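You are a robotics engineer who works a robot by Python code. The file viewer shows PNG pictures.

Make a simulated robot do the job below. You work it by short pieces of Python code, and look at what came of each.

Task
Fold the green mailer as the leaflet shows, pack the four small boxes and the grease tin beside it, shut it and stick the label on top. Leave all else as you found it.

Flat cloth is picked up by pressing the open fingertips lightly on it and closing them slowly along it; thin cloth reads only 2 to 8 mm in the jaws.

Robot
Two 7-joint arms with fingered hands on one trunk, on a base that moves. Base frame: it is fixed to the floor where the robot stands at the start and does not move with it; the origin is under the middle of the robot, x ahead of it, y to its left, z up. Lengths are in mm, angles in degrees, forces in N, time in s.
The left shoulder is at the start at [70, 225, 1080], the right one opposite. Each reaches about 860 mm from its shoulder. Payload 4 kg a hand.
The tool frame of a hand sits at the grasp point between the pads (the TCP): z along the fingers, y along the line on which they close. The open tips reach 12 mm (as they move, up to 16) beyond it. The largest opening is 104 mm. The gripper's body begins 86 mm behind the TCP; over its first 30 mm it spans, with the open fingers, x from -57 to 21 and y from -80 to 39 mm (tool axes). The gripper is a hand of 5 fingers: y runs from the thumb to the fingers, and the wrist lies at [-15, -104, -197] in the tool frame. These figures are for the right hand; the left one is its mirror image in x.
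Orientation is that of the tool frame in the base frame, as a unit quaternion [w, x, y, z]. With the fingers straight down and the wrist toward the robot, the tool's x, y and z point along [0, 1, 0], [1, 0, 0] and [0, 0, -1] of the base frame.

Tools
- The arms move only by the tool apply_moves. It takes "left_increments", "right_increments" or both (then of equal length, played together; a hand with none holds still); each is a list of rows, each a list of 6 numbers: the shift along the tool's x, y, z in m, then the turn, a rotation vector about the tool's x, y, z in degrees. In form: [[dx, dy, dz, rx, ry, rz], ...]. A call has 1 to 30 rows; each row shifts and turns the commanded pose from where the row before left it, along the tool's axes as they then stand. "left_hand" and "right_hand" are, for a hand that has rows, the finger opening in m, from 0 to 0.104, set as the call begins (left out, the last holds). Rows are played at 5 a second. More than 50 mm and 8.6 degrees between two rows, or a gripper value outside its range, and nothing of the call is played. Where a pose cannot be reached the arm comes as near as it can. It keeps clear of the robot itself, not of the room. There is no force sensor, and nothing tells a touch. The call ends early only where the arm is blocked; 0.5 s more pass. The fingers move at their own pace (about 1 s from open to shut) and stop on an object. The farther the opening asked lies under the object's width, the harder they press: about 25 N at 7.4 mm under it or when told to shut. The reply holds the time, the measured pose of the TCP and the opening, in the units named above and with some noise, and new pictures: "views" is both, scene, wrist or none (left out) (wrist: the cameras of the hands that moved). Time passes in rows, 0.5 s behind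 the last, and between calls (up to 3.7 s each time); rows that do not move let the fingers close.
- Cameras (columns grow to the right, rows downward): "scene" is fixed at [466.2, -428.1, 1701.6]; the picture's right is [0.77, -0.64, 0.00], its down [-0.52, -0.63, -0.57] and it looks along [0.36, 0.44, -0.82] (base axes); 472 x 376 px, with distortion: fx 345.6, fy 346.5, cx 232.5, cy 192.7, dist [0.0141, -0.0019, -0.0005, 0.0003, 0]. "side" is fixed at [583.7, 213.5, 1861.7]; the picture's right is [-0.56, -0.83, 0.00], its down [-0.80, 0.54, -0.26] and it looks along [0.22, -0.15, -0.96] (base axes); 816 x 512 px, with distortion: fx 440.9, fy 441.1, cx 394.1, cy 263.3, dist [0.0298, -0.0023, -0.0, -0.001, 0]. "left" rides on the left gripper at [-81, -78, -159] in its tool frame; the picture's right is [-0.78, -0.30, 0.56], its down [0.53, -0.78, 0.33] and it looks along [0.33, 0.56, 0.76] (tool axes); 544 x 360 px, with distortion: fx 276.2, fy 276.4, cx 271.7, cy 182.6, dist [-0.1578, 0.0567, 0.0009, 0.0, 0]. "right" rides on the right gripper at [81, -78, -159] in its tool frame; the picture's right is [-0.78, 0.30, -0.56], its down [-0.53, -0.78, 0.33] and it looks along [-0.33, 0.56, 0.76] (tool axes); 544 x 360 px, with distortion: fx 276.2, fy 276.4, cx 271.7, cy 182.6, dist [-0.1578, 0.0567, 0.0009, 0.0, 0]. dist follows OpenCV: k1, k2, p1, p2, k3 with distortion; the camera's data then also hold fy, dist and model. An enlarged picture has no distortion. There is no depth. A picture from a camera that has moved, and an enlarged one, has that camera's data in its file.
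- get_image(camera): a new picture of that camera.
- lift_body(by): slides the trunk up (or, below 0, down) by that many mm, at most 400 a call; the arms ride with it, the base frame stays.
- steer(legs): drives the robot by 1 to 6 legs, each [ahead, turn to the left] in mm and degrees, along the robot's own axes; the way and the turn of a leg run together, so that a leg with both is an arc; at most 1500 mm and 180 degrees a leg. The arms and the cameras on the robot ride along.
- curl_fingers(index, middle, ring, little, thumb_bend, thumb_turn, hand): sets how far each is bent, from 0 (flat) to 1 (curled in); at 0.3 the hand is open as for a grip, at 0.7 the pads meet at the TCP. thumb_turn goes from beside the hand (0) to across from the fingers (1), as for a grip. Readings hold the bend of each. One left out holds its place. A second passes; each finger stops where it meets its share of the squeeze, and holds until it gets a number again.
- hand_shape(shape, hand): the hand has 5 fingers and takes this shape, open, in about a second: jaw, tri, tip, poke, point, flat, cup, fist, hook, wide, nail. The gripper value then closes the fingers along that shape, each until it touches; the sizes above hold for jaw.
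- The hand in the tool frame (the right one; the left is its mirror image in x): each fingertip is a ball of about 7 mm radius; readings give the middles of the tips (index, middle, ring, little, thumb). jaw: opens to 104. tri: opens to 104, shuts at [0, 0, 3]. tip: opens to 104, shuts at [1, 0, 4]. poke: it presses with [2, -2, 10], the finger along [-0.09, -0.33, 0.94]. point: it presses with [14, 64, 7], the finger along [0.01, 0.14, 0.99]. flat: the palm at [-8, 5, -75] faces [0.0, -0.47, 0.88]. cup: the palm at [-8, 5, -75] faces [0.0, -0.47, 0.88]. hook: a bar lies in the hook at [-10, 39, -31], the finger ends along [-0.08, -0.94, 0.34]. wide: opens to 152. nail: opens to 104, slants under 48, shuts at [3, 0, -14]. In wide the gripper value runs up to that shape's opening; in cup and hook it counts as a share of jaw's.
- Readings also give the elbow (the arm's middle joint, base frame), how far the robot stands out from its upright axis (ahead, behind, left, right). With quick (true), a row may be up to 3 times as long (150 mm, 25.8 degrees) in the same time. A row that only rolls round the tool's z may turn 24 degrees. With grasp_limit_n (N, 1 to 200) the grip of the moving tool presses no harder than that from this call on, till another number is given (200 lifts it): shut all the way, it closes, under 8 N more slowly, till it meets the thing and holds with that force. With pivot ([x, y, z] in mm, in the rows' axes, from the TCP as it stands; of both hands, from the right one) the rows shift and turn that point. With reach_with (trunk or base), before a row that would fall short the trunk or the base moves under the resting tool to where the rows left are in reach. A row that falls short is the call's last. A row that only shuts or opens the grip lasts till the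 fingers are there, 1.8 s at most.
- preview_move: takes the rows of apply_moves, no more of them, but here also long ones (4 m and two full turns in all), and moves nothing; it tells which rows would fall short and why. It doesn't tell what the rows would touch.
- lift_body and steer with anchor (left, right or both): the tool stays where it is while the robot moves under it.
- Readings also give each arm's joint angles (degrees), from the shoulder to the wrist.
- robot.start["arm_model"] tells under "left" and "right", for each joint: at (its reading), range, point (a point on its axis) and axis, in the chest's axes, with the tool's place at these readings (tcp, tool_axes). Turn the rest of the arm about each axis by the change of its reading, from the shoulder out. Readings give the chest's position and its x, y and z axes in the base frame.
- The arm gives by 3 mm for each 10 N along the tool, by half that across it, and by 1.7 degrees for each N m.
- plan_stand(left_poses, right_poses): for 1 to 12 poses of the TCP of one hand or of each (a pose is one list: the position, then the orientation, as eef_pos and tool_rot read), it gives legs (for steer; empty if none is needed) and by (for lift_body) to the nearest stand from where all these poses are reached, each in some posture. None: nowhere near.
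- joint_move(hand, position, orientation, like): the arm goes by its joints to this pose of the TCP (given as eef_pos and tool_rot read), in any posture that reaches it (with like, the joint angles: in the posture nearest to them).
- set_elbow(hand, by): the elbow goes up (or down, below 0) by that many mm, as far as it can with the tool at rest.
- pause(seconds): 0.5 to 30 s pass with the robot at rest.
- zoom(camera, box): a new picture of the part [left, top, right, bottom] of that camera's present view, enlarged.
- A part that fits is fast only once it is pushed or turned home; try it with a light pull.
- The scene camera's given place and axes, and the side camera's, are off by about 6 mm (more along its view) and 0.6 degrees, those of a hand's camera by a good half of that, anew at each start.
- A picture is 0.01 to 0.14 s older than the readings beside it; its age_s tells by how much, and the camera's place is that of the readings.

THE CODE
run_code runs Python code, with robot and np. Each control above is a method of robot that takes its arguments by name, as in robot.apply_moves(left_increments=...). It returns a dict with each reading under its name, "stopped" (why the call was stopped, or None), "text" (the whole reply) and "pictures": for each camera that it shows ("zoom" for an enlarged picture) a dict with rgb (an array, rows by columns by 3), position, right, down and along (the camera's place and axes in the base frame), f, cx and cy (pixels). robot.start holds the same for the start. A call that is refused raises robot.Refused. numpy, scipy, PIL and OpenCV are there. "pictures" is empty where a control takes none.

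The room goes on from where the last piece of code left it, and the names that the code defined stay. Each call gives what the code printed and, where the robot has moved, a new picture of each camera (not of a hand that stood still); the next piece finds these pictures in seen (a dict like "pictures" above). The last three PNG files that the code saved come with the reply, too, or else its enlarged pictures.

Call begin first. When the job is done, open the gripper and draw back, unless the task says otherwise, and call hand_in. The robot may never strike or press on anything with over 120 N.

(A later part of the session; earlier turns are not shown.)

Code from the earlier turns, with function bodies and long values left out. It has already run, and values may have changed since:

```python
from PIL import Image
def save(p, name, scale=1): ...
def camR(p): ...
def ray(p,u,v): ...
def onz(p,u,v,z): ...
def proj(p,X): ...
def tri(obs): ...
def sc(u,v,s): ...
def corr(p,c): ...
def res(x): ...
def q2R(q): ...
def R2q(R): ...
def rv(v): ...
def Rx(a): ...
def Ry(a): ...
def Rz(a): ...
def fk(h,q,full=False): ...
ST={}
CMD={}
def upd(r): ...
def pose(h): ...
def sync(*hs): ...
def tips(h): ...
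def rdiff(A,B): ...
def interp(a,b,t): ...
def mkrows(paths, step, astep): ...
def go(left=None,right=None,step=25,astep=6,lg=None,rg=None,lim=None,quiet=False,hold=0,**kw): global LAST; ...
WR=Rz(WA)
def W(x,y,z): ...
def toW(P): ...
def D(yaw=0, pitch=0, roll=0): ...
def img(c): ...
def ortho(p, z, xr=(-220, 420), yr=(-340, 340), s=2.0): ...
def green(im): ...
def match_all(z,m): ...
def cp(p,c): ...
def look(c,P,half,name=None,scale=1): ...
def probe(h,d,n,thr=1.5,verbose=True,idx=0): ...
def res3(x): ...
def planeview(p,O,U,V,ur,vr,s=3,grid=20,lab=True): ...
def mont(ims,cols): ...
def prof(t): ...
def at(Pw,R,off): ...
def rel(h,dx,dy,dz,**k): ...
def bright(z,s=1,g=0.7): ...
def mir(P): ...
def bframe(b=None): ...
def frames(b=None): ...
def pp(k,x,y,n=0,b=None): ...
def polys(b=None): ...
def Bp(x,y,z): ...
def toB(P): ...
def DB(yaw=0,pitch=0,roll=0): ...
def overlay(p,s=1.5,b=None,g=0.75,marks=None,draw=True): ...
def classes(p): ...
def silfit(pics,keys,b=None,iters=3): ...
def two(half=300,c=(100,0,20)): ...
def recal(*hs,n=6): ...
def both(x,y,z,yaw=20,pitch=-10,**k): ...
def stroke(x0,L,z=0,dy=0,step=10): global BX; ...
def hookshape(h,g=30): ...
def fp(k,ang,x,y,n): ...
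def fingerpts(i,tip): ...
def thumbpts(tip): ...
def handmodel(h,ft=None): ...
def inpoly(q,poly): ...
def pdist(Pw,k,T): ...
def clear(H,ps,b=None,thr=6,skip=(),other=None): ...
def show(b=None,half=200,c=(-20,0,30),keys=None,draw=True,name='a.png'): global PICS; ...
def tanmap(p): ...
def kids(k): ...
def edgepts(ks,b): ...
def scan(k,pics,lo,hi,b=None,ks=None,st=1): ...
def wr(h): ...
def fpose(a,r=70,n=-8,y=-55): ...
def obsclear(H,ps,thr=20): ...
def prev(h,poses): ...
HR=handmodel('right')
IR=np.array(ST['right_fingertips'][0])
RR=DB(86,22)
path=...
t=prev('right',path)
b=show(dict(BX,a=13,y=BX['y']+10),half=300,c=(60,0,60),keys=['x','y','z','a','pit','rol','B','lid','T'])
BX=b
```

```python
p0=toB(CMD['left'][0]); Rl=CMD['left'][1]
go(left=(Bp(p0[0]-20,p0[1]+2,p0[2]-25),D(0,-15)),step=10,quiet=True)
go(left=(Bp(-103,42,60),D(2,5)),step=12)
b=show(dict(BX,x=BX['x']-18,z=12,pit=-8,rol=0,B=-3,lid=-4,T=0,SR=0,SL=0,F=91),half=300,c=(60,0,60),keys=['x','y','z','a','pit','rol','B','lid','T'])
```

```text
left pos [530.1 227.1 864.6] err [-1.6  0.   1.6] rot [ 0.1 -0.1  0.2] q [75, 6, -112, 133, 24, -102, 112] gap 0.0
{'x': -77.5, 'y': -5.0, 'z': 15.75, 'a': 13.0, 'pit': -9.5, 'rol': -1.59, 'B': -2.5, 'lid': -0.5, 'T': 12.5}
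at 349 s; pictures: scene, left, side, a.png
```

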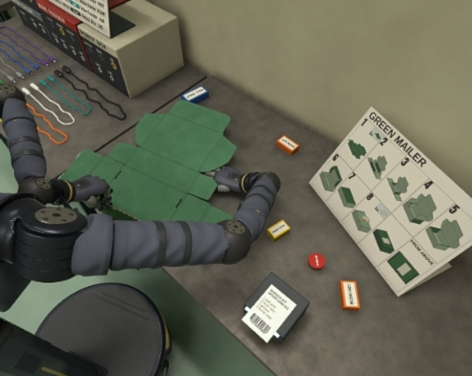

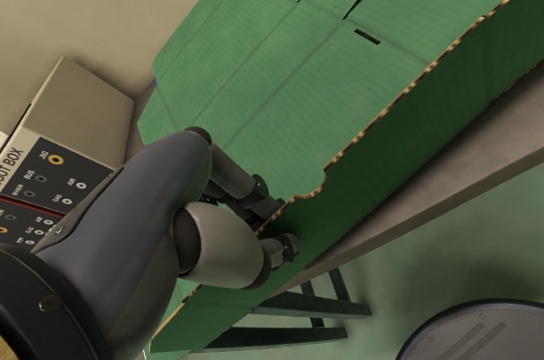

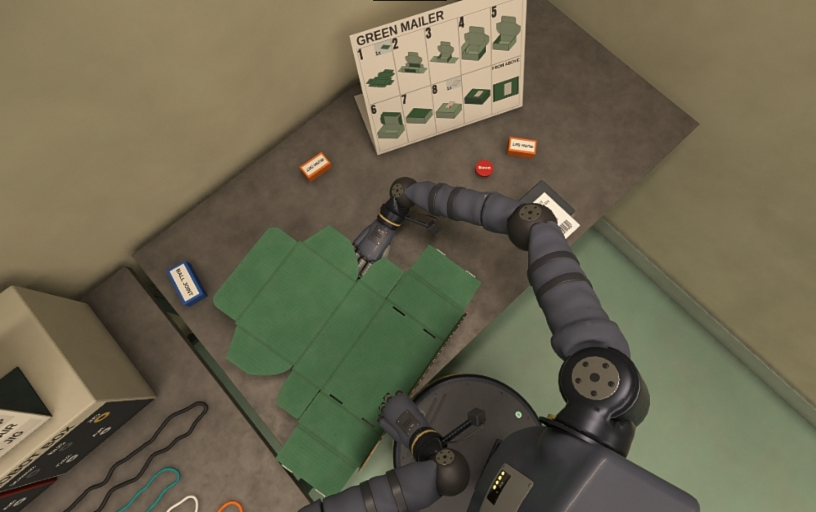

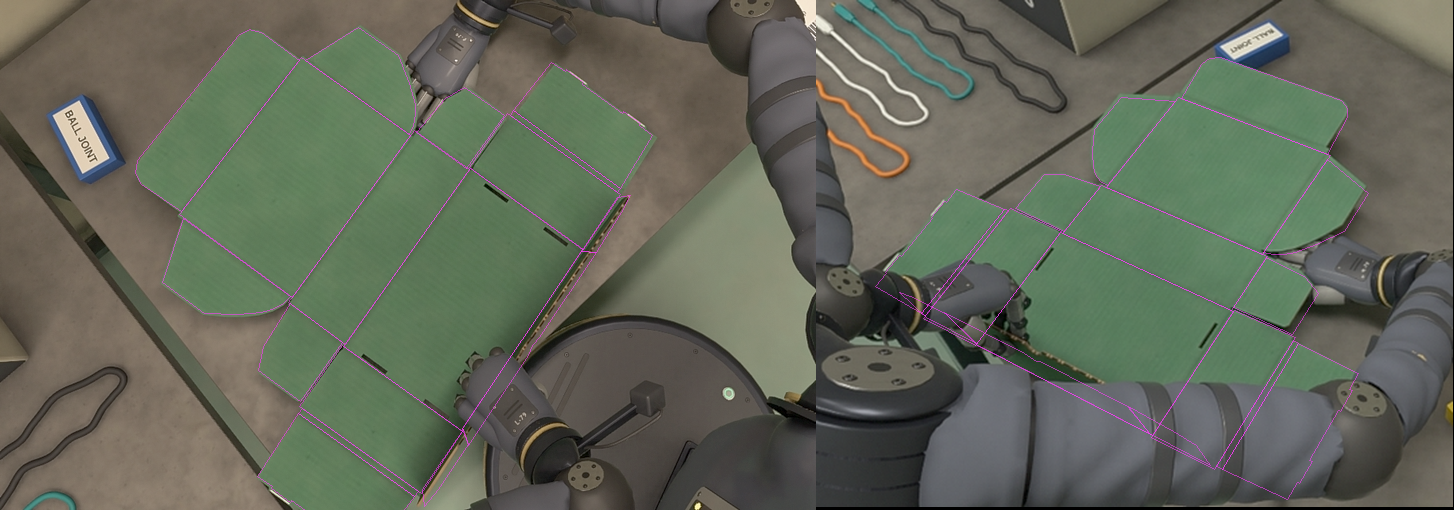

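```python
BX=dict(b,T=0,lid=-3)
go(lg=45,hold=4,lim=200,quiet=True); rel('left',0,0,70,quiet=True)
def relB(h,dx,dy,dz,**k): return go(**{h:(CMD[h][0]+WR@Rz(BX['a'])@np.array([dx,dy,dz],float),CMD[h][1])},**k)
go(left=(Bp(15,45,100),DB(-88)),lg=104)
relB('right',25,6,4,step=10)
b=silfit(two(300,(60,0,60)),['x','y','z','a','pit']); BX=b
go(left=(Bp(20,45,40),DB(-88)),quiet=True); go(left=(Bp(20,45,3),DB(-88)),step=8)
print(toB(tips('left')),toB(tips('right')))
b=show(dict(BX,z=0,pit=0,rol=0,B=24,lid=-5),half=300,c=(60,0,60),keys=['x','y','a','B','lid'])
```

```text
left pos [623.4 261.7 902.1] err [-0.2 -0.4 -0.9] rot [0.  0.  0.1] q [94, 22, -109, 107, 97, -36, -15] gap 97.4
right pos [867.  125.2 773.9] err [ 0.6  0.2 -0.2] rot [0.  0.1 0.3] q [54, 46, -74, 47, 142, -72, -107] gap 0.0
{'x': -65.5, 'y': 1.0, 'z': 19.75, 'a': 16.38, 'pit': -8.0}
left pos [637.5 269.3 813.2] err [ 1.1 -2.4  7.2] rot [-1.5  0.2 -0.2] q [86, 19, -116, 100, 90, -26, -14] gap 96.8
[[ 16.5 -15.6   8.6]
 [ 34.1 -13.9   7.4]
 [ 49.3 -14.7  12. ]
 [ 64.1 -13.1  30.4]
 [ 18.7 102.6   8.1]] [[ 160.1 -104.8   22.6]
 [ 184.6  -93.7   25.9]
 [ 205.1 -105.9   25.4]
 [ 227.1 -131.6   30.2]
 [ 127.8 -146.3   31.3]]
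{'x': -69.0, 'y': 7.0, 'a': 16.38, 'B': 32.5, 'lid': -5.0}
at 360 s; pictures: scene, right, left, side, a.png
```

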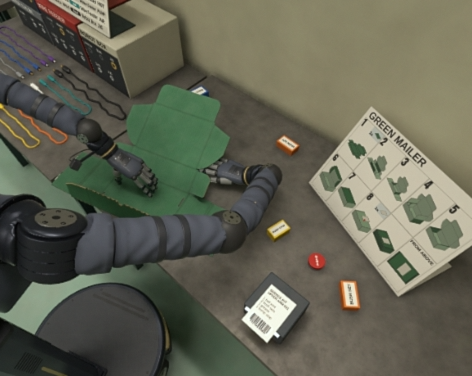

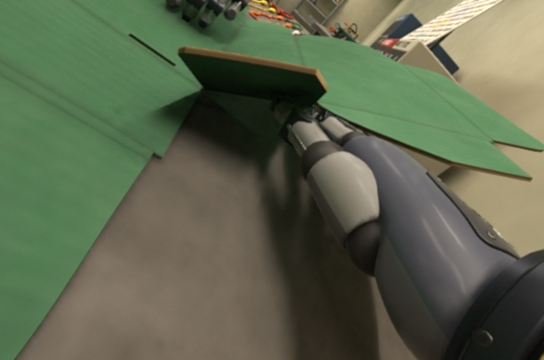

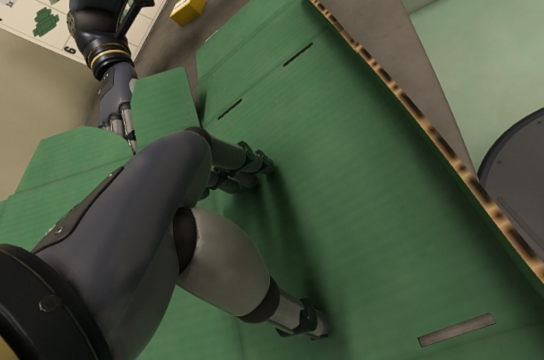

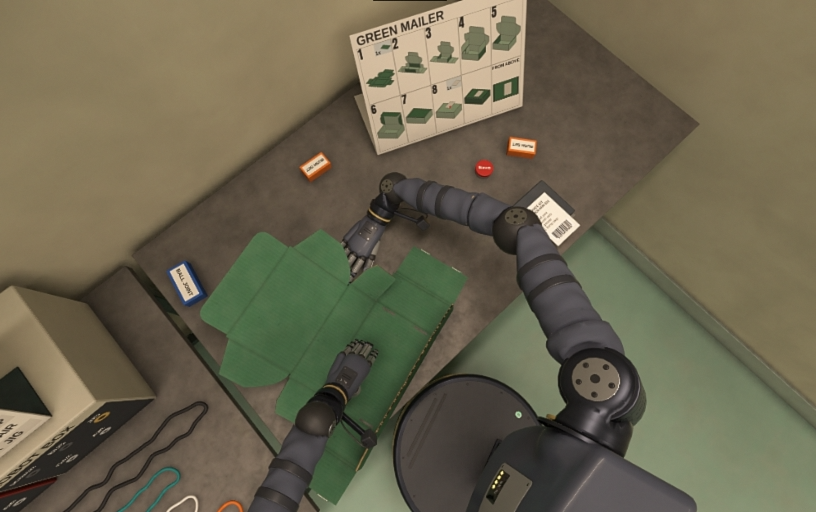

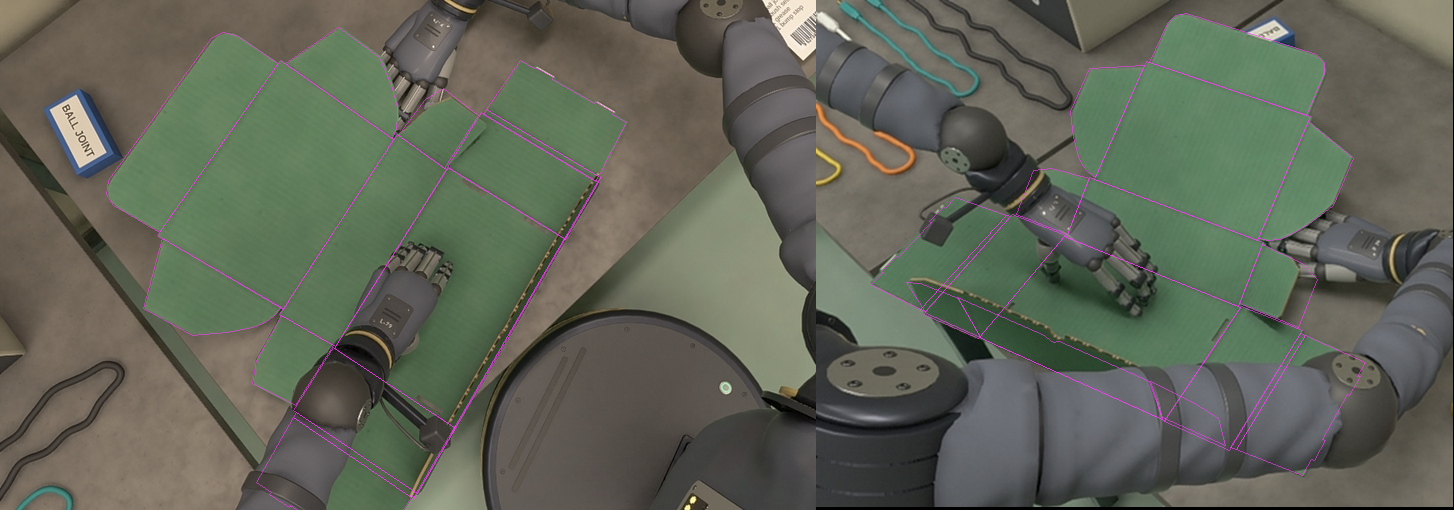

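```python
BX=b
def bpose(th,r=118,y=-92,yaw=88,pitch=None,off=None):
    pitch=np.interp(th,[30,55,120],[22,15,-20]) if pitch is None else pitch
    ld=np.interp(th,[30,70],[0,12]); bb=dict(BX,B=th,lid=ld)
    return at(pp('lid',84+r,y,-8,bb),DB(yaw,pitch),IR if off is None else off),bb
HL=handmodel('left'); ft=np.array(ST['right_fingertips']); ft[4]=[11.6,35.9,-33.9]; HRt=handmodel('right',ft)
for th in(35,45,55,70,80,90,110,125,137):
    ps,bb=bpose(th); print(th,clear(HR if th<56 else HRt,ps,bb),'|',obsclear(HRt,ps),'|',clear(HL,pose('left'),bb,skip=['base']))
print(prev('right',[bpose(t)[0] for t in(35,45,55,70,80,90,110,125,137)]))
Image.new('RGB',(8,8)).save('a.png')
```

```text
35 mid1/dR:-9 palm/dR:-9 mid2/dR:-7 idx3/lid:-7 mid1/lid:-7 mid2/lid:-7 |  | mid3/table:2 th3/table:2 idx3/table:3
45 palm/dR:-10 mid1/dR:-10 idx3/lid:-8 idx2/lid:-6 mid1/lid:-1 mid2/dR:-1 |  | mid3/table:2 th3/table:2 idx3/table:3
55 palm/dR:-9 idx2/lid:-8 idx3/lid:-8 idx2/dR:-4 mid1/dR:-3 idx1/dR:-3 |  | mid3/table:2 th3/table:2 idx3/table:3
70 palm/dR:-12 idx1/dR:-10 idx2/dR:-7 idx1/lid:-7 idx2/lid:-7 idx3/lid:-4 |  | mid3/table:2 th3/table:2 idx3/table:3
80 th3/dR:-4 th2/dR:-3 idx3/lid:-3 palm/dR:-3 idx2/lid:-2 idx1/dR:-2 |  | mid3/table:2 th3/table:2 idx3/table:3
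90 idx3/lid:-3 th2/dR:-2 th3/dR:-2 idx2/lid:0 th1/dR:3 idx1/lid:4 |  | wrist/dL:-18 wrist/lid:-8 mid3/table:2 th3/table:2 palm/lid:2 idx3/table:3
110 idx3/lid:-4 idx2/lid:5 |  | palm/lid:-15 wrist/lid:-14 wrist/dL:-12 ring1/lid:-9 lit2/B:-8 rod/dL:-8
125 idx3/lid:-4 |  | cam/dL:-19 cam/lid:-16 th1/lid:-12 idx1/lid:-10 cam/T:-10 palm/lid:-9
137 idx3/lid:-4 mid3/lid:3 |  | th1/lid:-12 mid2/B:-9 th2/lid:-9 idx1/lid:-8 ring2/B:-6 ring3/B:-6
every row is in reach
right fingertips at the last pose, as now bent (base frame): [[669.0, 145.0, 883.0], [687.0, 161.0, 875.0], [708.0, 164.0, 883.0], [736.0, 158.0, 902.0], [654.0, 107.0, 918.0]]
at 362 s; pictures: scene, right, side, a.png
```

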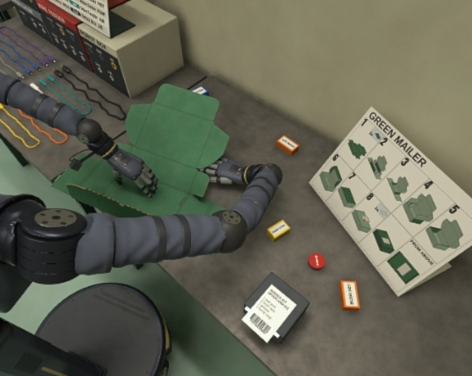

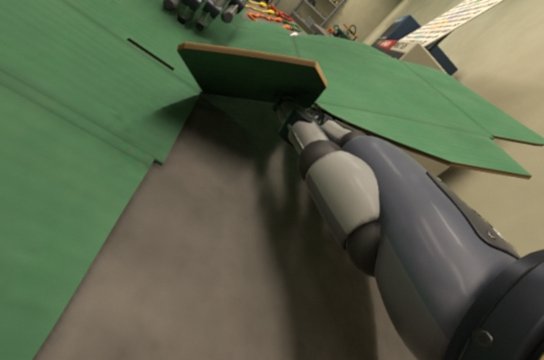

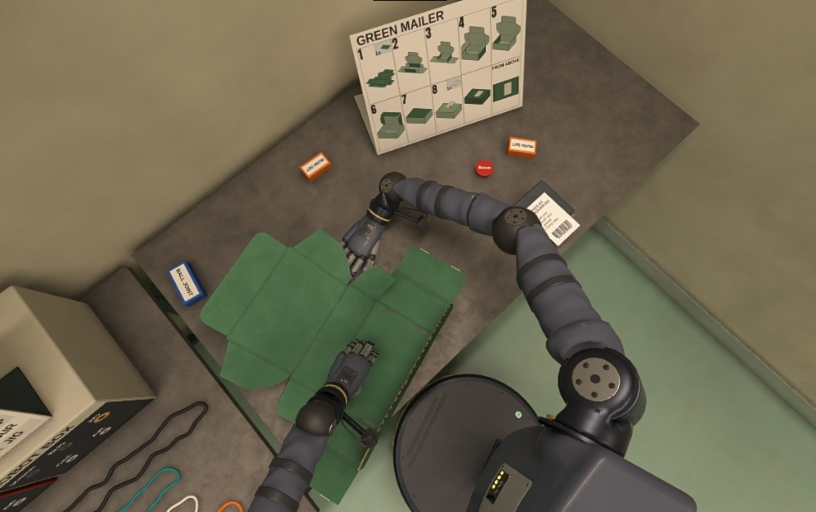

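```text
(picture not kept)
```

```python
BX=silfit(two(300,(60,0,60)),['x','y','a'])
go(right=[bpose(t)[0] for t in(36,45,55)],step=12,quiet=True)
upd(robot.curl_fingers(thumb_bend=1,thumb_turn=1,hand='right'))
go(right=[bpose(t)[0] for t in(62,70,78)],step=12); print(ST['right_fingertips'])
pics=two(300,(60,0,100))
go(right=[bpose(t,pitch=12)[0] for t in(65,50,38)],step=15)
b1=silfit(pics,['x','y','a','B','lid'],dict(BX,B=80,lid=10)); overlay(pics[1],1.5,b1).save('b.png')
b=show(dict(b1,B=40,lid=-3),half=300,c=(60,0,60),keys=['x','y','a','B','lid'])
```

```text
{'x': -69.0, 'y': 6.0, 'a': 16.94}
right pos [818.5 108.4 890.2] err [ 0.7 -0.2  0.5] rot [-0.2  0.   0.1] q [72, 64, -82, 88, 120, -65, -73] gap 45.4
[[13.1, 98.0, -25.3], [-9.9, 105.6, -20.1], [-31.5, 96.7, -23.8], [-55.3, 76.1, -37.0], [45.0, 48.8, -42.3]]
right pos [880.9 146.2 825.4] err [ 0.2  1.  -1. ] rot [-0.  -0.3  0.2] q [65, 47, -79, 56, 132, -70, -94] gap 53.7
{'x': -72.5, 'y': 7.5, 'a': 20.5, 'B': 80.5, 'lid': 10.0}
{'x': -67.0, 'y': 10.25, 'a': 19.28, 'B': 64.0, 'lid': -11.5}
at 373 s; pictures: scene, right, side, b.png, a.png
```

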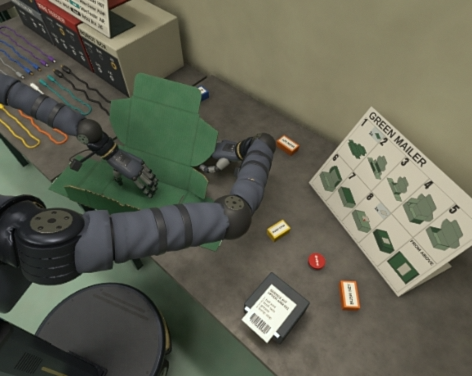

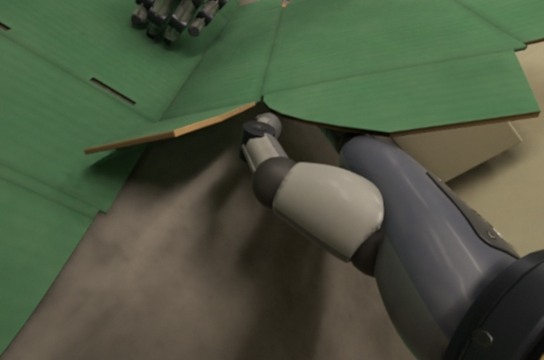

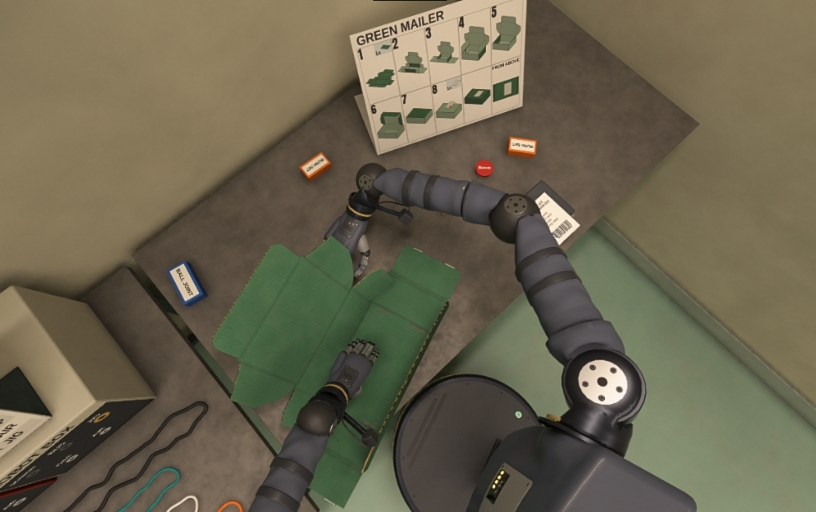

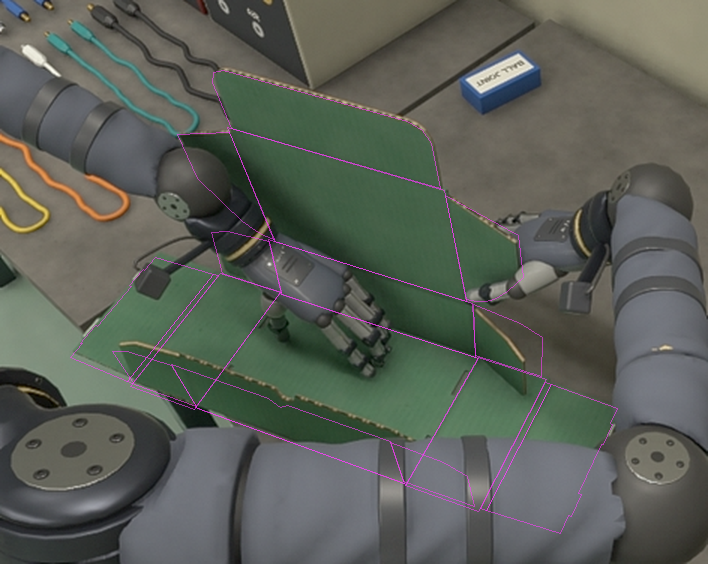

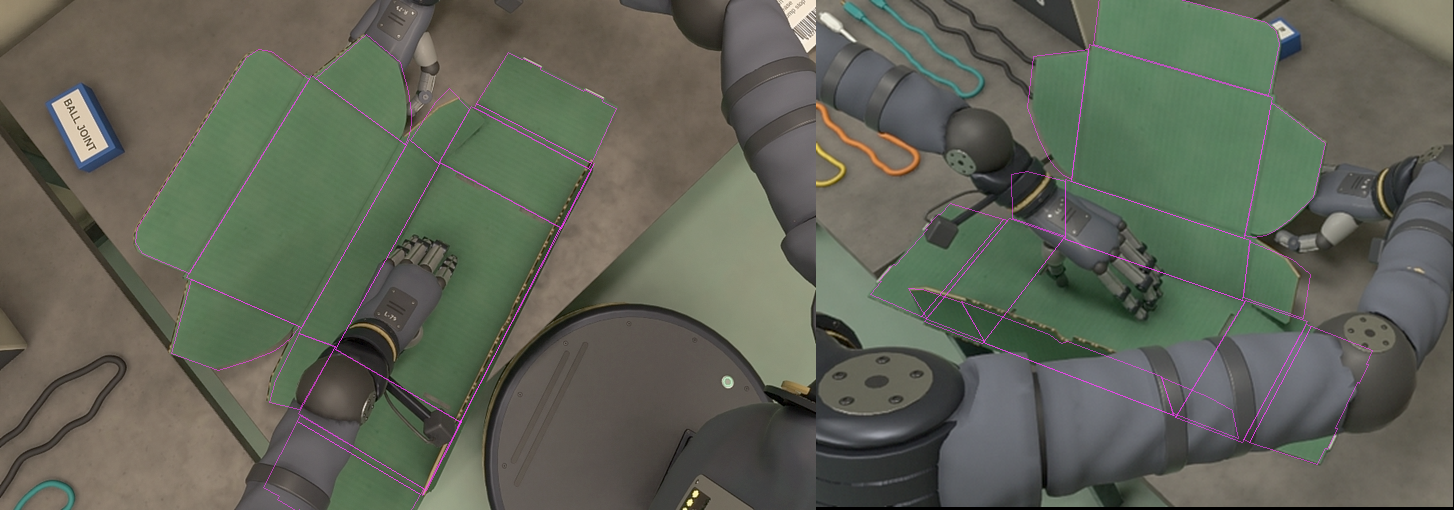

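```python
BX=b; HR=handmodel('right'); print(clear(HR,pose('right'),thr=15),toB(tips('right')))
relB('right',25,-60,0,step=10,quiet=True)
go(right=at(Bp(150,-260,110),DB(80,0),IR),quiet=True)
P4=two(300,(60,0,60))+[wr('left'),wr('right')]
b=silfit(P4[:2],['x','y','a','B','lid']); b['F']=scan('F',P4,70,130,b); b['eBR']=scan('eBR',P4,-10,70,b)
mont([overlay(P4[0],1,b),overlay(P4[1],1.35,b),overlay(P4[2],1.35,b),overlay(P4[3],1.35,b)],2).save('a.png')
```

```text
palm/dR:6 th3/dR:9 idx1/dR:10 th3/eBR:10 th2/dR:12 [[ 171.8  -98.5   67.9]
 [ 196.6  -92.    64.1]
 [ 217.3 -103.2   66. ]
 [ 239.2 -127.9   74.7]
 [ 135.5 -157.3   72.1]]
{'x': -68.5, 'y': 9.25, 'a': 19.66, 'B': 52.0, 'lid': -10.5}
F [(97.0, 62), (96.0, 0), (97.0, 45), (77.0, 0)]
eBR [(11.0, 4), (5.0, 0), (63.0, 0), (16.0, 6)]
at 379 s; pictures: scene, right, side, a.png
```

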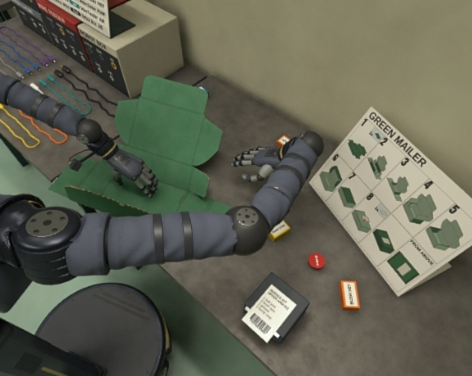

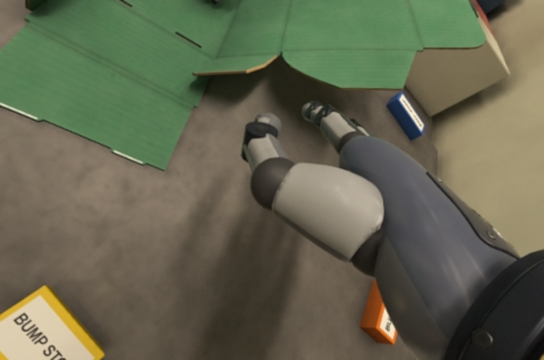

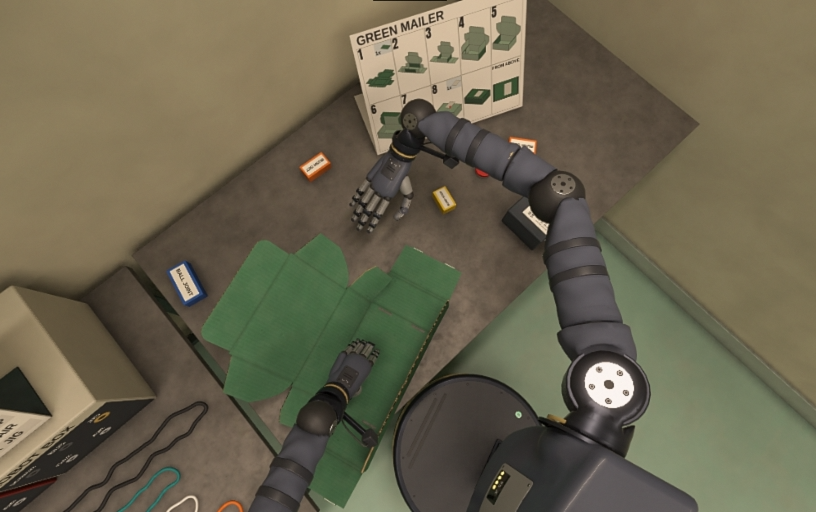

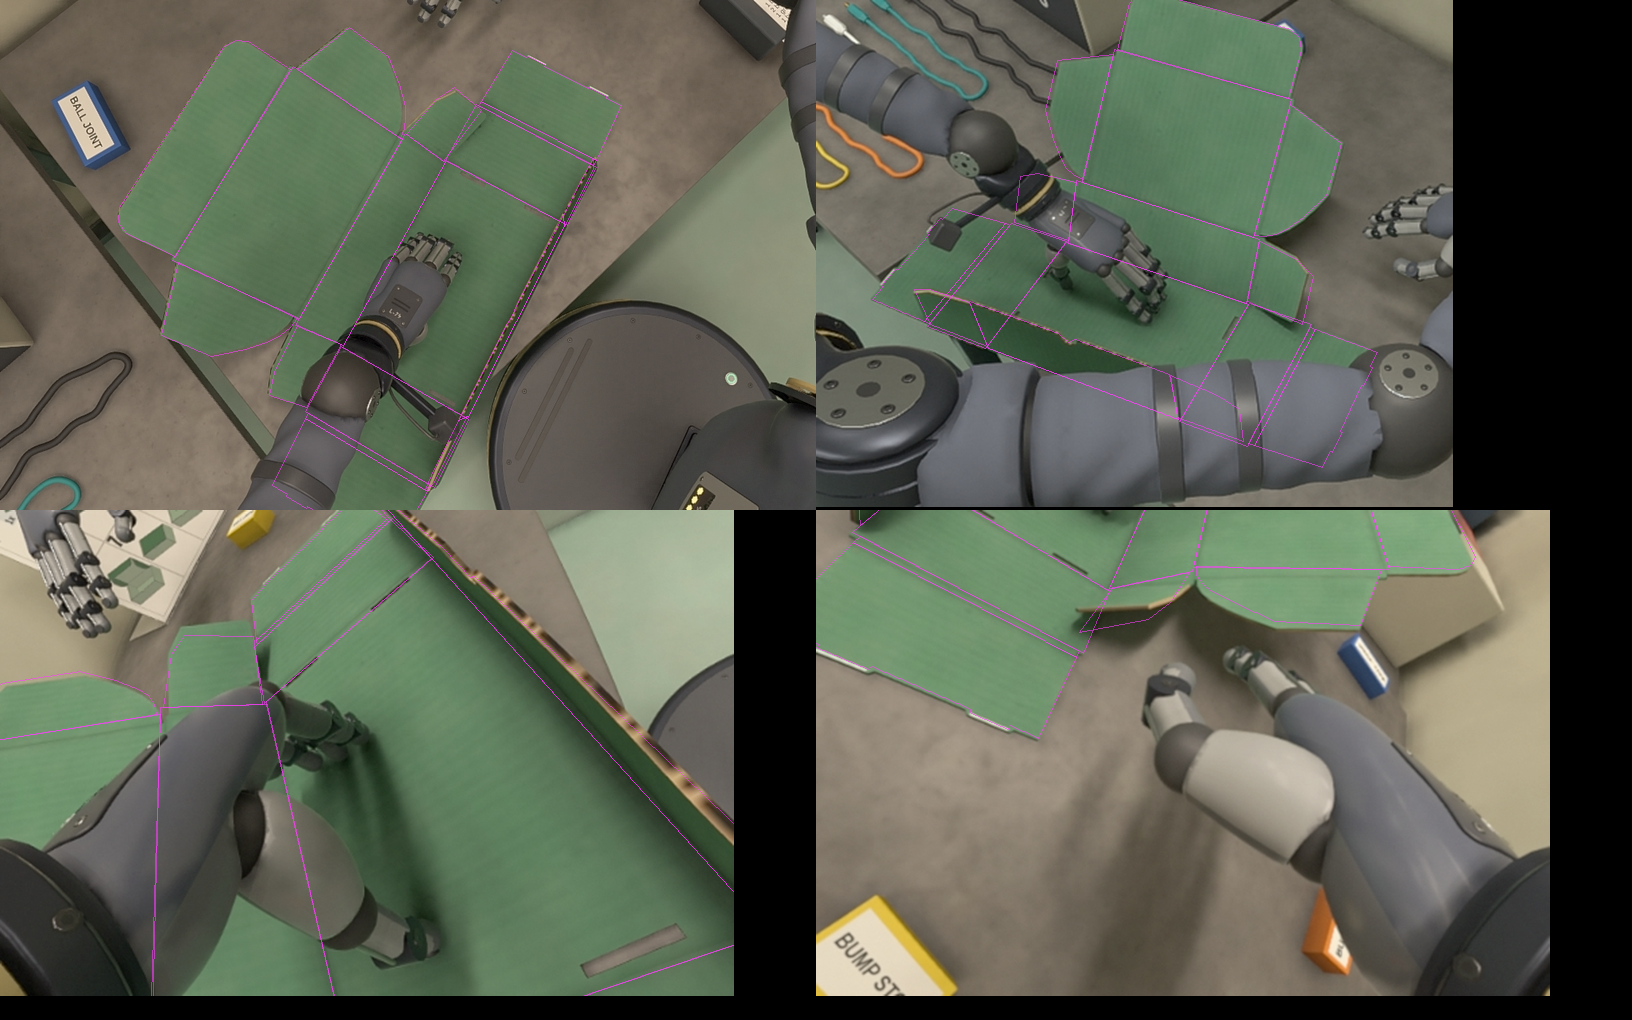

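```python
BX=dict(b,eBR=28)
go(right=at(Bp(100,-270,170),DB(70,0),IR),quiet=True)
upd(robot.hand_shape(shape='point',hand='right')); upd(robot.pause(seconds=2)); print(ST['right_fingertips'])
for i in range(2):
    robot.pause(seconds=10); P4=two(300,(60,0,60)); b=silfit(P4,['x','y','a','B','lid']); scan('F',P4,70,130,b)
Image.new('RGB',(8,8)).save('a.png')
```

```text
[[14.1, 63.2, -0.9], [-9.1, -7.5, -56.7], [-23.8, -10.0, -62.9], [-37.9, -8.3, -67.0], [18.0, 31.6, -27.2]]
{'x': -68.5, 'y': 9.25, 'a': 19.66, 'B': 51.5, 'lid': -10.0}
F [(97.0, 63), (96.0, 0)]
{'x': -68.5, 'y': 9.25, 'a': 19.66, 'B': 52.0, 'lid': -11.0}
F [(97.0, 63), (70.0, 0)]
at 406 s; pictures: scene, right, side, a.png
```

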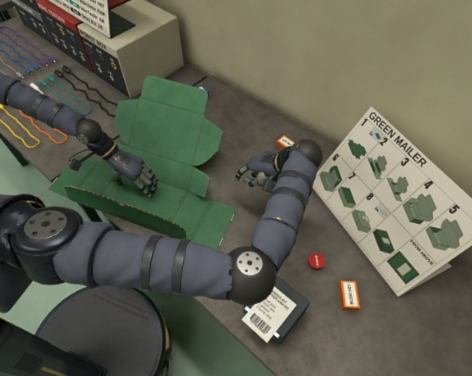

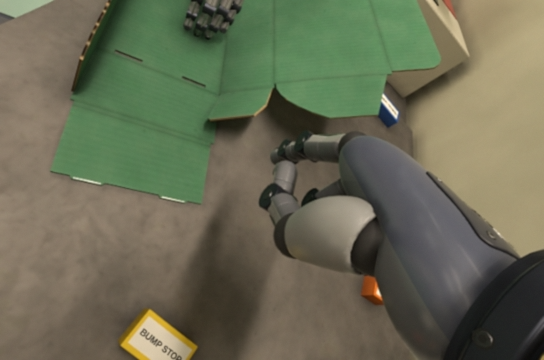

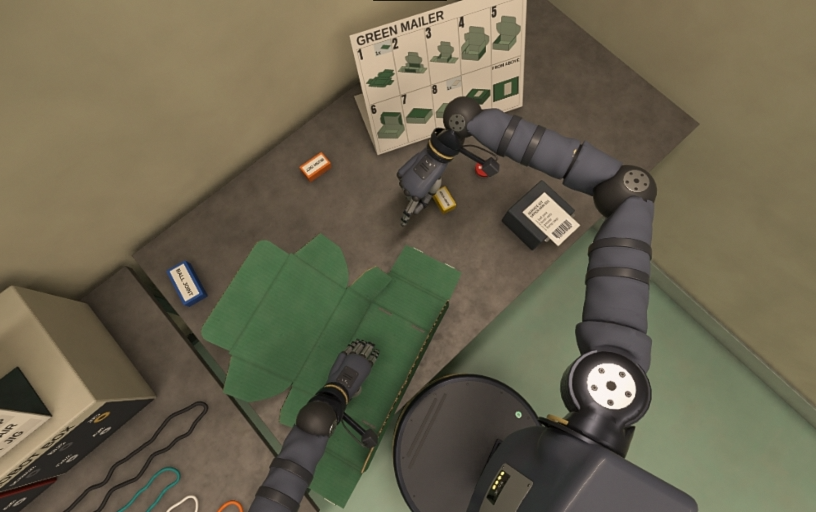

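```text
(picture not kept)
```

```python
BX=dict(b,F=97)
relB('left',-10,0,60,quiet=True); go(left=(Bp(-5,110,110),DB(-88)),quiet=True)
upd(robot.hand_shape(shape='flat',hand='left')); upd(robot.pause(seconds=1)); HL=handmodel('left'); ML=np.array(ST['left_fingertips'][1])
upd(robot.curl_fingers(index=0.1,hand='right')); upd(robot.pause(seconds=1)); HR=handmodel('right'); IR=np.array(ST['right_fingertips'][0]); print(ST['right_fingertips'])
pl=at(Bp(-8,50,4),DB(-88,8),ML)
def bpose(th,r=118,y=-98,yaw=92,pitch=None,n=-8):
    pitch=np.interp(th,[55,110],[15,-15]) if pitch is None else pitch
    ld=np.interp(th,[50,80],[-10,10]); bb=dict(BX,B=th,lid=ld)
    return at(pp('lid',84+r,y,n,bb),DB(yaw,pitch),IR),bb
for th in(45,55,70,90,110,120,130):
    ps,bb=bpose(th); print(th,clear(HR,ps,bb),'|',obsclear(HR,ps),'|',clear(HL,pl,dict(bb,lid=20),skip=['base'],thr=10))
print(prev('left',[pl])); print(prev('right',[bpose(45,y=-230,n=-20)[0]]+[bpose(t)[0] for t in(45,55,70,80,90,110,125)]))
Image.new('RGB',(8,8)).save('a.png')
```

```text
[[9.1, 85.3, -13.3], [-9.1, -7.5, -56.7], [-23.8, -10.0, -62.9], [-37.9, -8.3, -67.0], [18.0, 31.6, -27.2]]
45 ring1/dR:-10 mid1/dR:-9 lit1/dR:-8 idx3/lid:-7 palm/dR:-4 th3/dR:-4 |  | idx3/table:-3 mid3/table:-2 ring3/table:0 lit3/table:4
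55 palm/dR:-13 mid1/dR:-9 idx3/lid:-8 ring1/dR:-7 idx2/lid:-6 th3/dR:-5 |  | idx3/table:-3 mid3/table:-2 ring3/table:0 lit3/table:4
70 idx2/lid:-9 th3/dR:-8 palm/dR:-8 idx2/dR:-7 idx1/dR:-7 idx1/lid:-6 |  | idx3/table:-3 mid3/table:-2 ring3/table:0 lit3/table:4
90 th3/dR:-4 th2/dR:-2 idx3/lid:-0 idx2/lid:2 th1/dR:5 idx1/lid:6 |  | idx3/table:-3 mid3/table:-2 ring3/table:0 lit3/table:4
110 idx3/lid:-0 |  | idx3/table:-3 mid3/table:-2 ring3/table:0 lit3/table:4
120 idx3/lid:-0 |  | idx3/table:-3 mid3/table:-2 ring3/table:0 lit3/table:4 palm/dL:10
130 idx3/lid:-0 |  | idx3/table:-3 palm/dL:-3 mid3/table:-2 lit1/dL:-1 ring3/table:0 palm/eBL:2
every row is in reach
left fingertips at the last pose, as now bent (base frame): [[575.0, 269.0, 806.0], [600.0, 269.0, 807.0], [615.0, 288.0, 809.0], [621.0, 321.0, 815.0], [530.0, 289.0, 827.0]]
right hand would fall short: row 1, 2 (row 1: the arm is stretched; short by 26.0 mm and 4.0 degrees; another posture of the arm reaches the last pose; with reach_with the robot looks for a place from which the rows are in reach)
right fingertips at the last pose, as now bent (base frame): [[695.0, 153.0, 901.0], [749.0, 95.0, 967.0], [763.0, 101.0, 974.0], [773.0, 109.0, 978.0], [711.0, 106.0, 929.0]]
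at 415 s; pictures: scene, right, left, side, a.png
```

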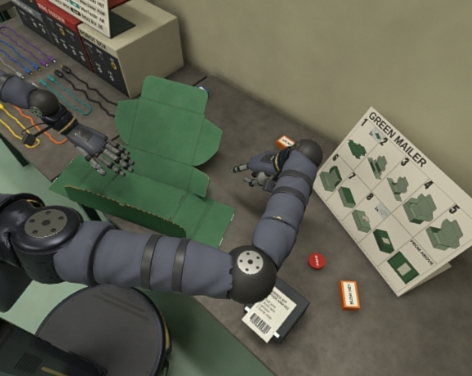

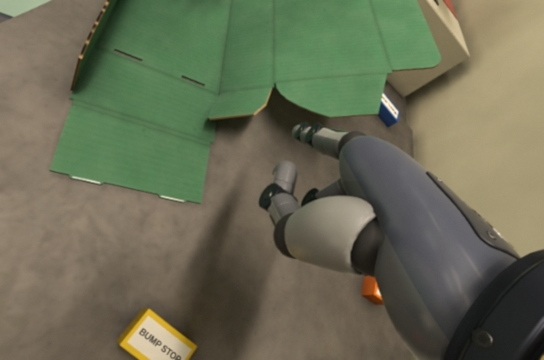

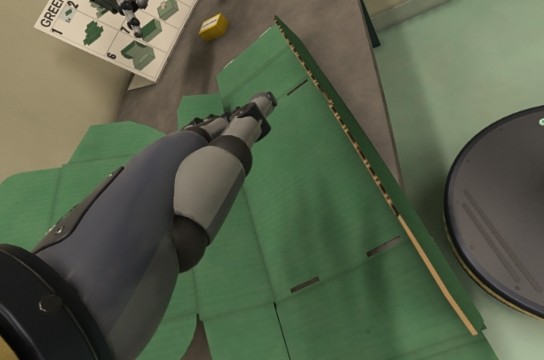

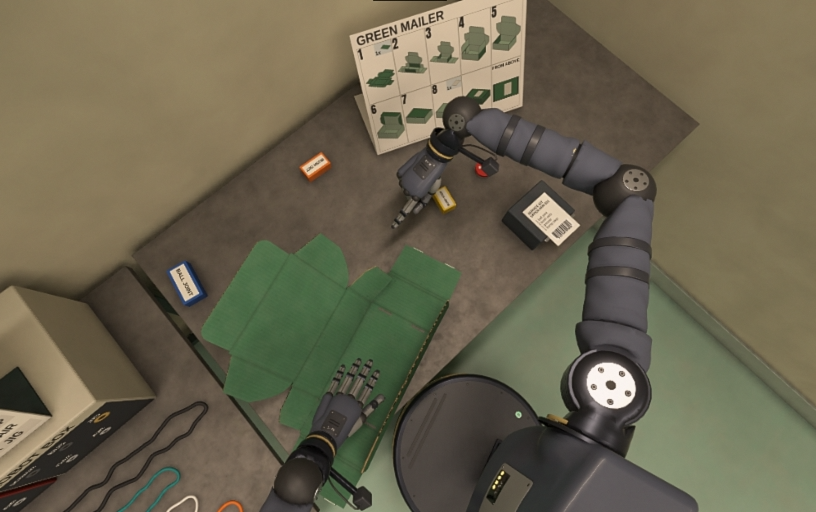

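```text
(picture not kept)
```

```python
def bpose(th,r=118,y=-98,yaw=None,pitch=None,n=-8):
    pitch=np.interp(th,[55,110],[27,-10]) if pitch is None else pitch
    yaw=np.interp(th,[50,85],[80,94]) if yaw is None else yaw
    ld=np.interp(th,[50,80],[-10,10]); bb=dict(BX,B=th,lid=ld)
    return at(pp('lid',84+r,y,n,bb),DB(yaw,pitch),IR),bb
path=[bpose(55,y=-215,n=-28,yaw=72)[0],bpose(52,y=-150,n=-25,yaw=76)[0],bpose(52,n=-18)[0]]
for ps in path: print(clear(HR,ps),'|',obsclear(HR,ps))
t=prev('right',path+[bpose(t)[0] for t in(55,70,80,90,110)]); print(t[:100])
if 'every' in t:
    go(left=at(Bp(-8,50,30),DB(-88,8),ML),quiet=True); go(left=at(Bp(-8,50,1),DB(-88,8),ML),step=8)
    go(right=path,step=15)
    go(right=[bpose(t)[0] for t in range(56,111,6)],step=12)
    pics=two(300,(30,0,120))
    go(right=[bpose(t,pitch=0)[0] for t in(100,85,70)],step=15,quiet=True); robot.pause(seconds=3)
    b1=silfit(pics,['x','y','a','B','lid'],dict(BX,B=110,lid=15)); overlay(pics[1],1.5,b1).save('b.png')
    b=show(dict(b1,B=85,lid=-3),half=300,c=(60,0,120),keys=['x','y','a','B','lid'])
```

```text
| 
idx2/dR:-7 idx1/dR:-3 idx3/dR:3 | 
mid1/dR:-8 idx2/dR:-8 idx2/lid:-8 palm/dR:-8 ring1/dR:-6 idx3/lid:-4 | 
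every row is in reach
right fingertips at the last pose, as now bent (base frame): [[719.0, 166.0, 9
left pos [539.6 348.8 771.1] err [-1.4 -4.2  2.3] rot [-0.6  0.1  0.3] q [77, 43, -119, 112, 87, -16, -29] gap 0.0
right pos [863.1 163.3 829.5] err [0.1 1.5 0.9] rot [-0.3  0.2  0.3] q [53, 48, -65, 57, 139, -70, -98] gap 42.0
right pos [773.5 100.3 919.6] err [1.5 3.9 2.7] rot [-0.4 -0.2  0.6] q [72, 65, -76, 102, 106, -75, -60] gap 49.3
{'x': -77.5, 'y': 5.25, 'a': 15.91, 'B': 95.0, 'lid': 14.0}
{'x': -77.25, 'y': 3.75, 'a': 15.54, 'B': 71.0, 'lid': 5.0}
at 431 s; pictures: scene, right, left, side, b.png, a.png
```

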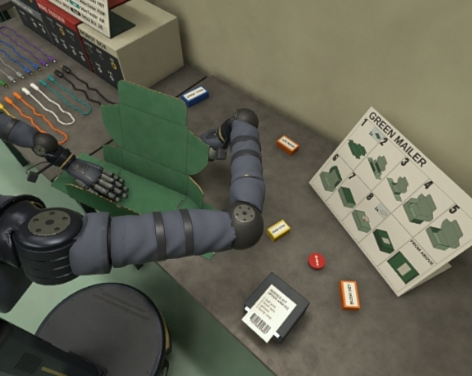

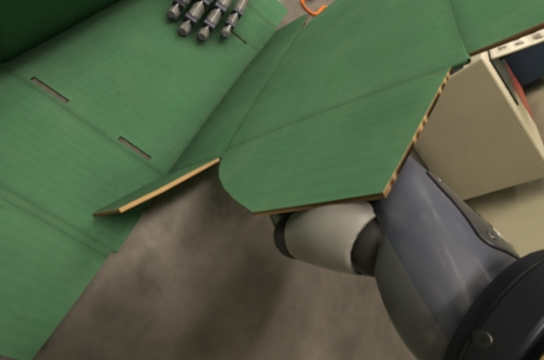

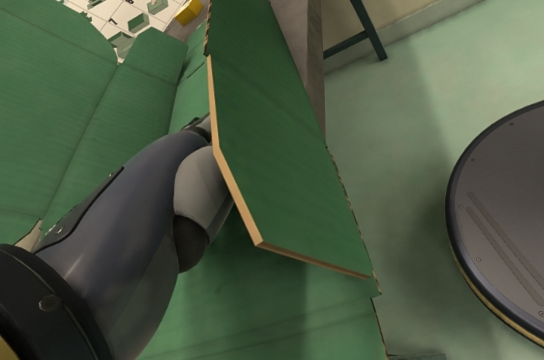

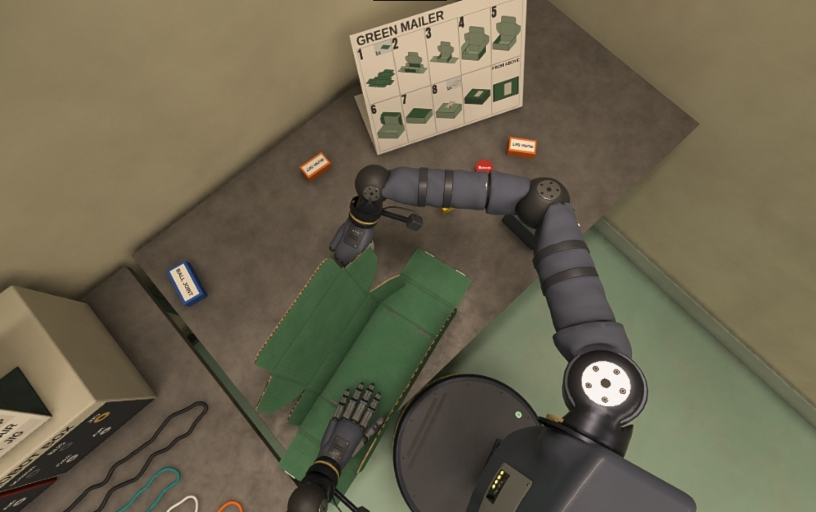

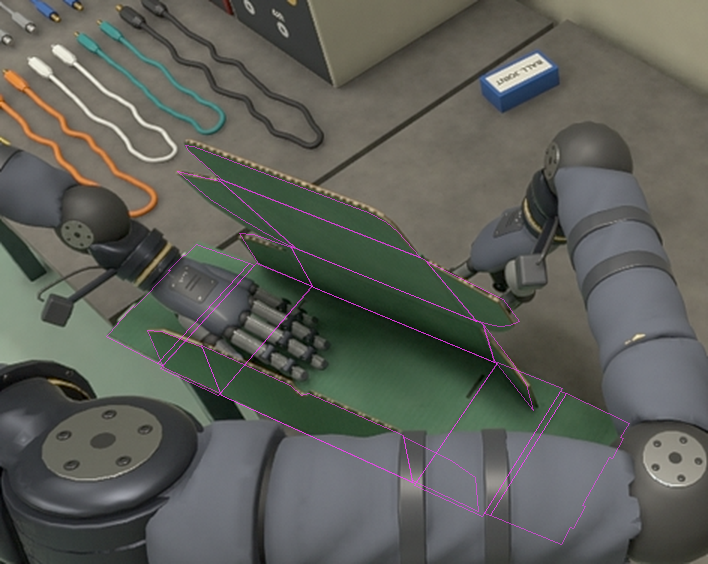

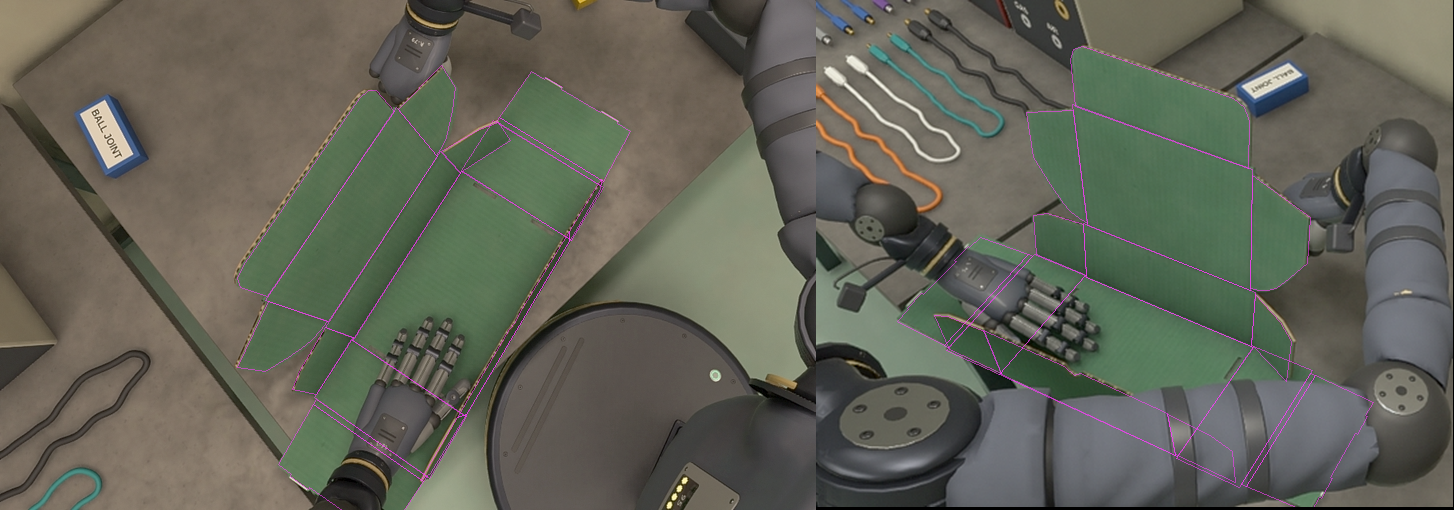

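```python
BX=b
go(right=[bpose(55,n=-20)[0],bpose(55,y=-150,n=-28,yaw=76)[0],bpose(58,y=-225,n=-28,yaw=72)[0]],step=15,quiet=True)
go(right=at(Bp(60,-290,200),DB(50,5),IR),quiet=True)
relB('left',10,0,50,quiet=True); go(left=at(Bp(10,250,170),DB(-80,5),ML),quiet=True)
upd(robot.hand_shape(shape='point',hand='left')); upd(robot.hand_shape(shape='tip',hand='right')); upd(robot.pause(seconds=1)); upd(robot.curl_fingers(index=0.1,hand='left')); upd(robot.pause(seconds=1))
IL=np.array(ST['left_fingertips'][0]); HL=handmodel('left'); print(ST['left_fingertips'],ST['right_fingertips'])
P4=two(300,(60,0,100))+[wr('left'),wr('right')]
b=silfit(P4[:2],['x','y','a','B','lid'],dict(BX,B=60,lid=-8)); b['F']=scan('F',P4,70,130,b); b['eBR']=scan('eBR',P4,-10,70,b)
mont([overlay(P4[0],1,b),overlay(P4[1],1.35,b)],2).save('a.png')
```

```text
[[-10.1, 86.4, -13.2], [8.6, -7.4, -56.9], [24.4, -8.7, -62.6], [36.7, -10.2, -67.4], [-17.8, 31.3, -26.3]] [[-0.4, 59.1, 1.9], [-9.8, -3.3, -47.0], [-25.0, -7.0, -55.9], [-35.7, -9.2, -61.8], [-0.4, -59.7, 1.7]]
{'x': -75.0, 'y': 5.25, 'a': 15.54, 'B': 66.0, 'lid': -12.0}
F [(97.0, 70), (94.0, 0), (96.0, 16), (96.0, 13)]
eBR [(0.0, 6), (7.0, 2), (58.0, 0), (13.0, 6)]
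at 445 s; pictures: scene, right, left, side, a.png
```

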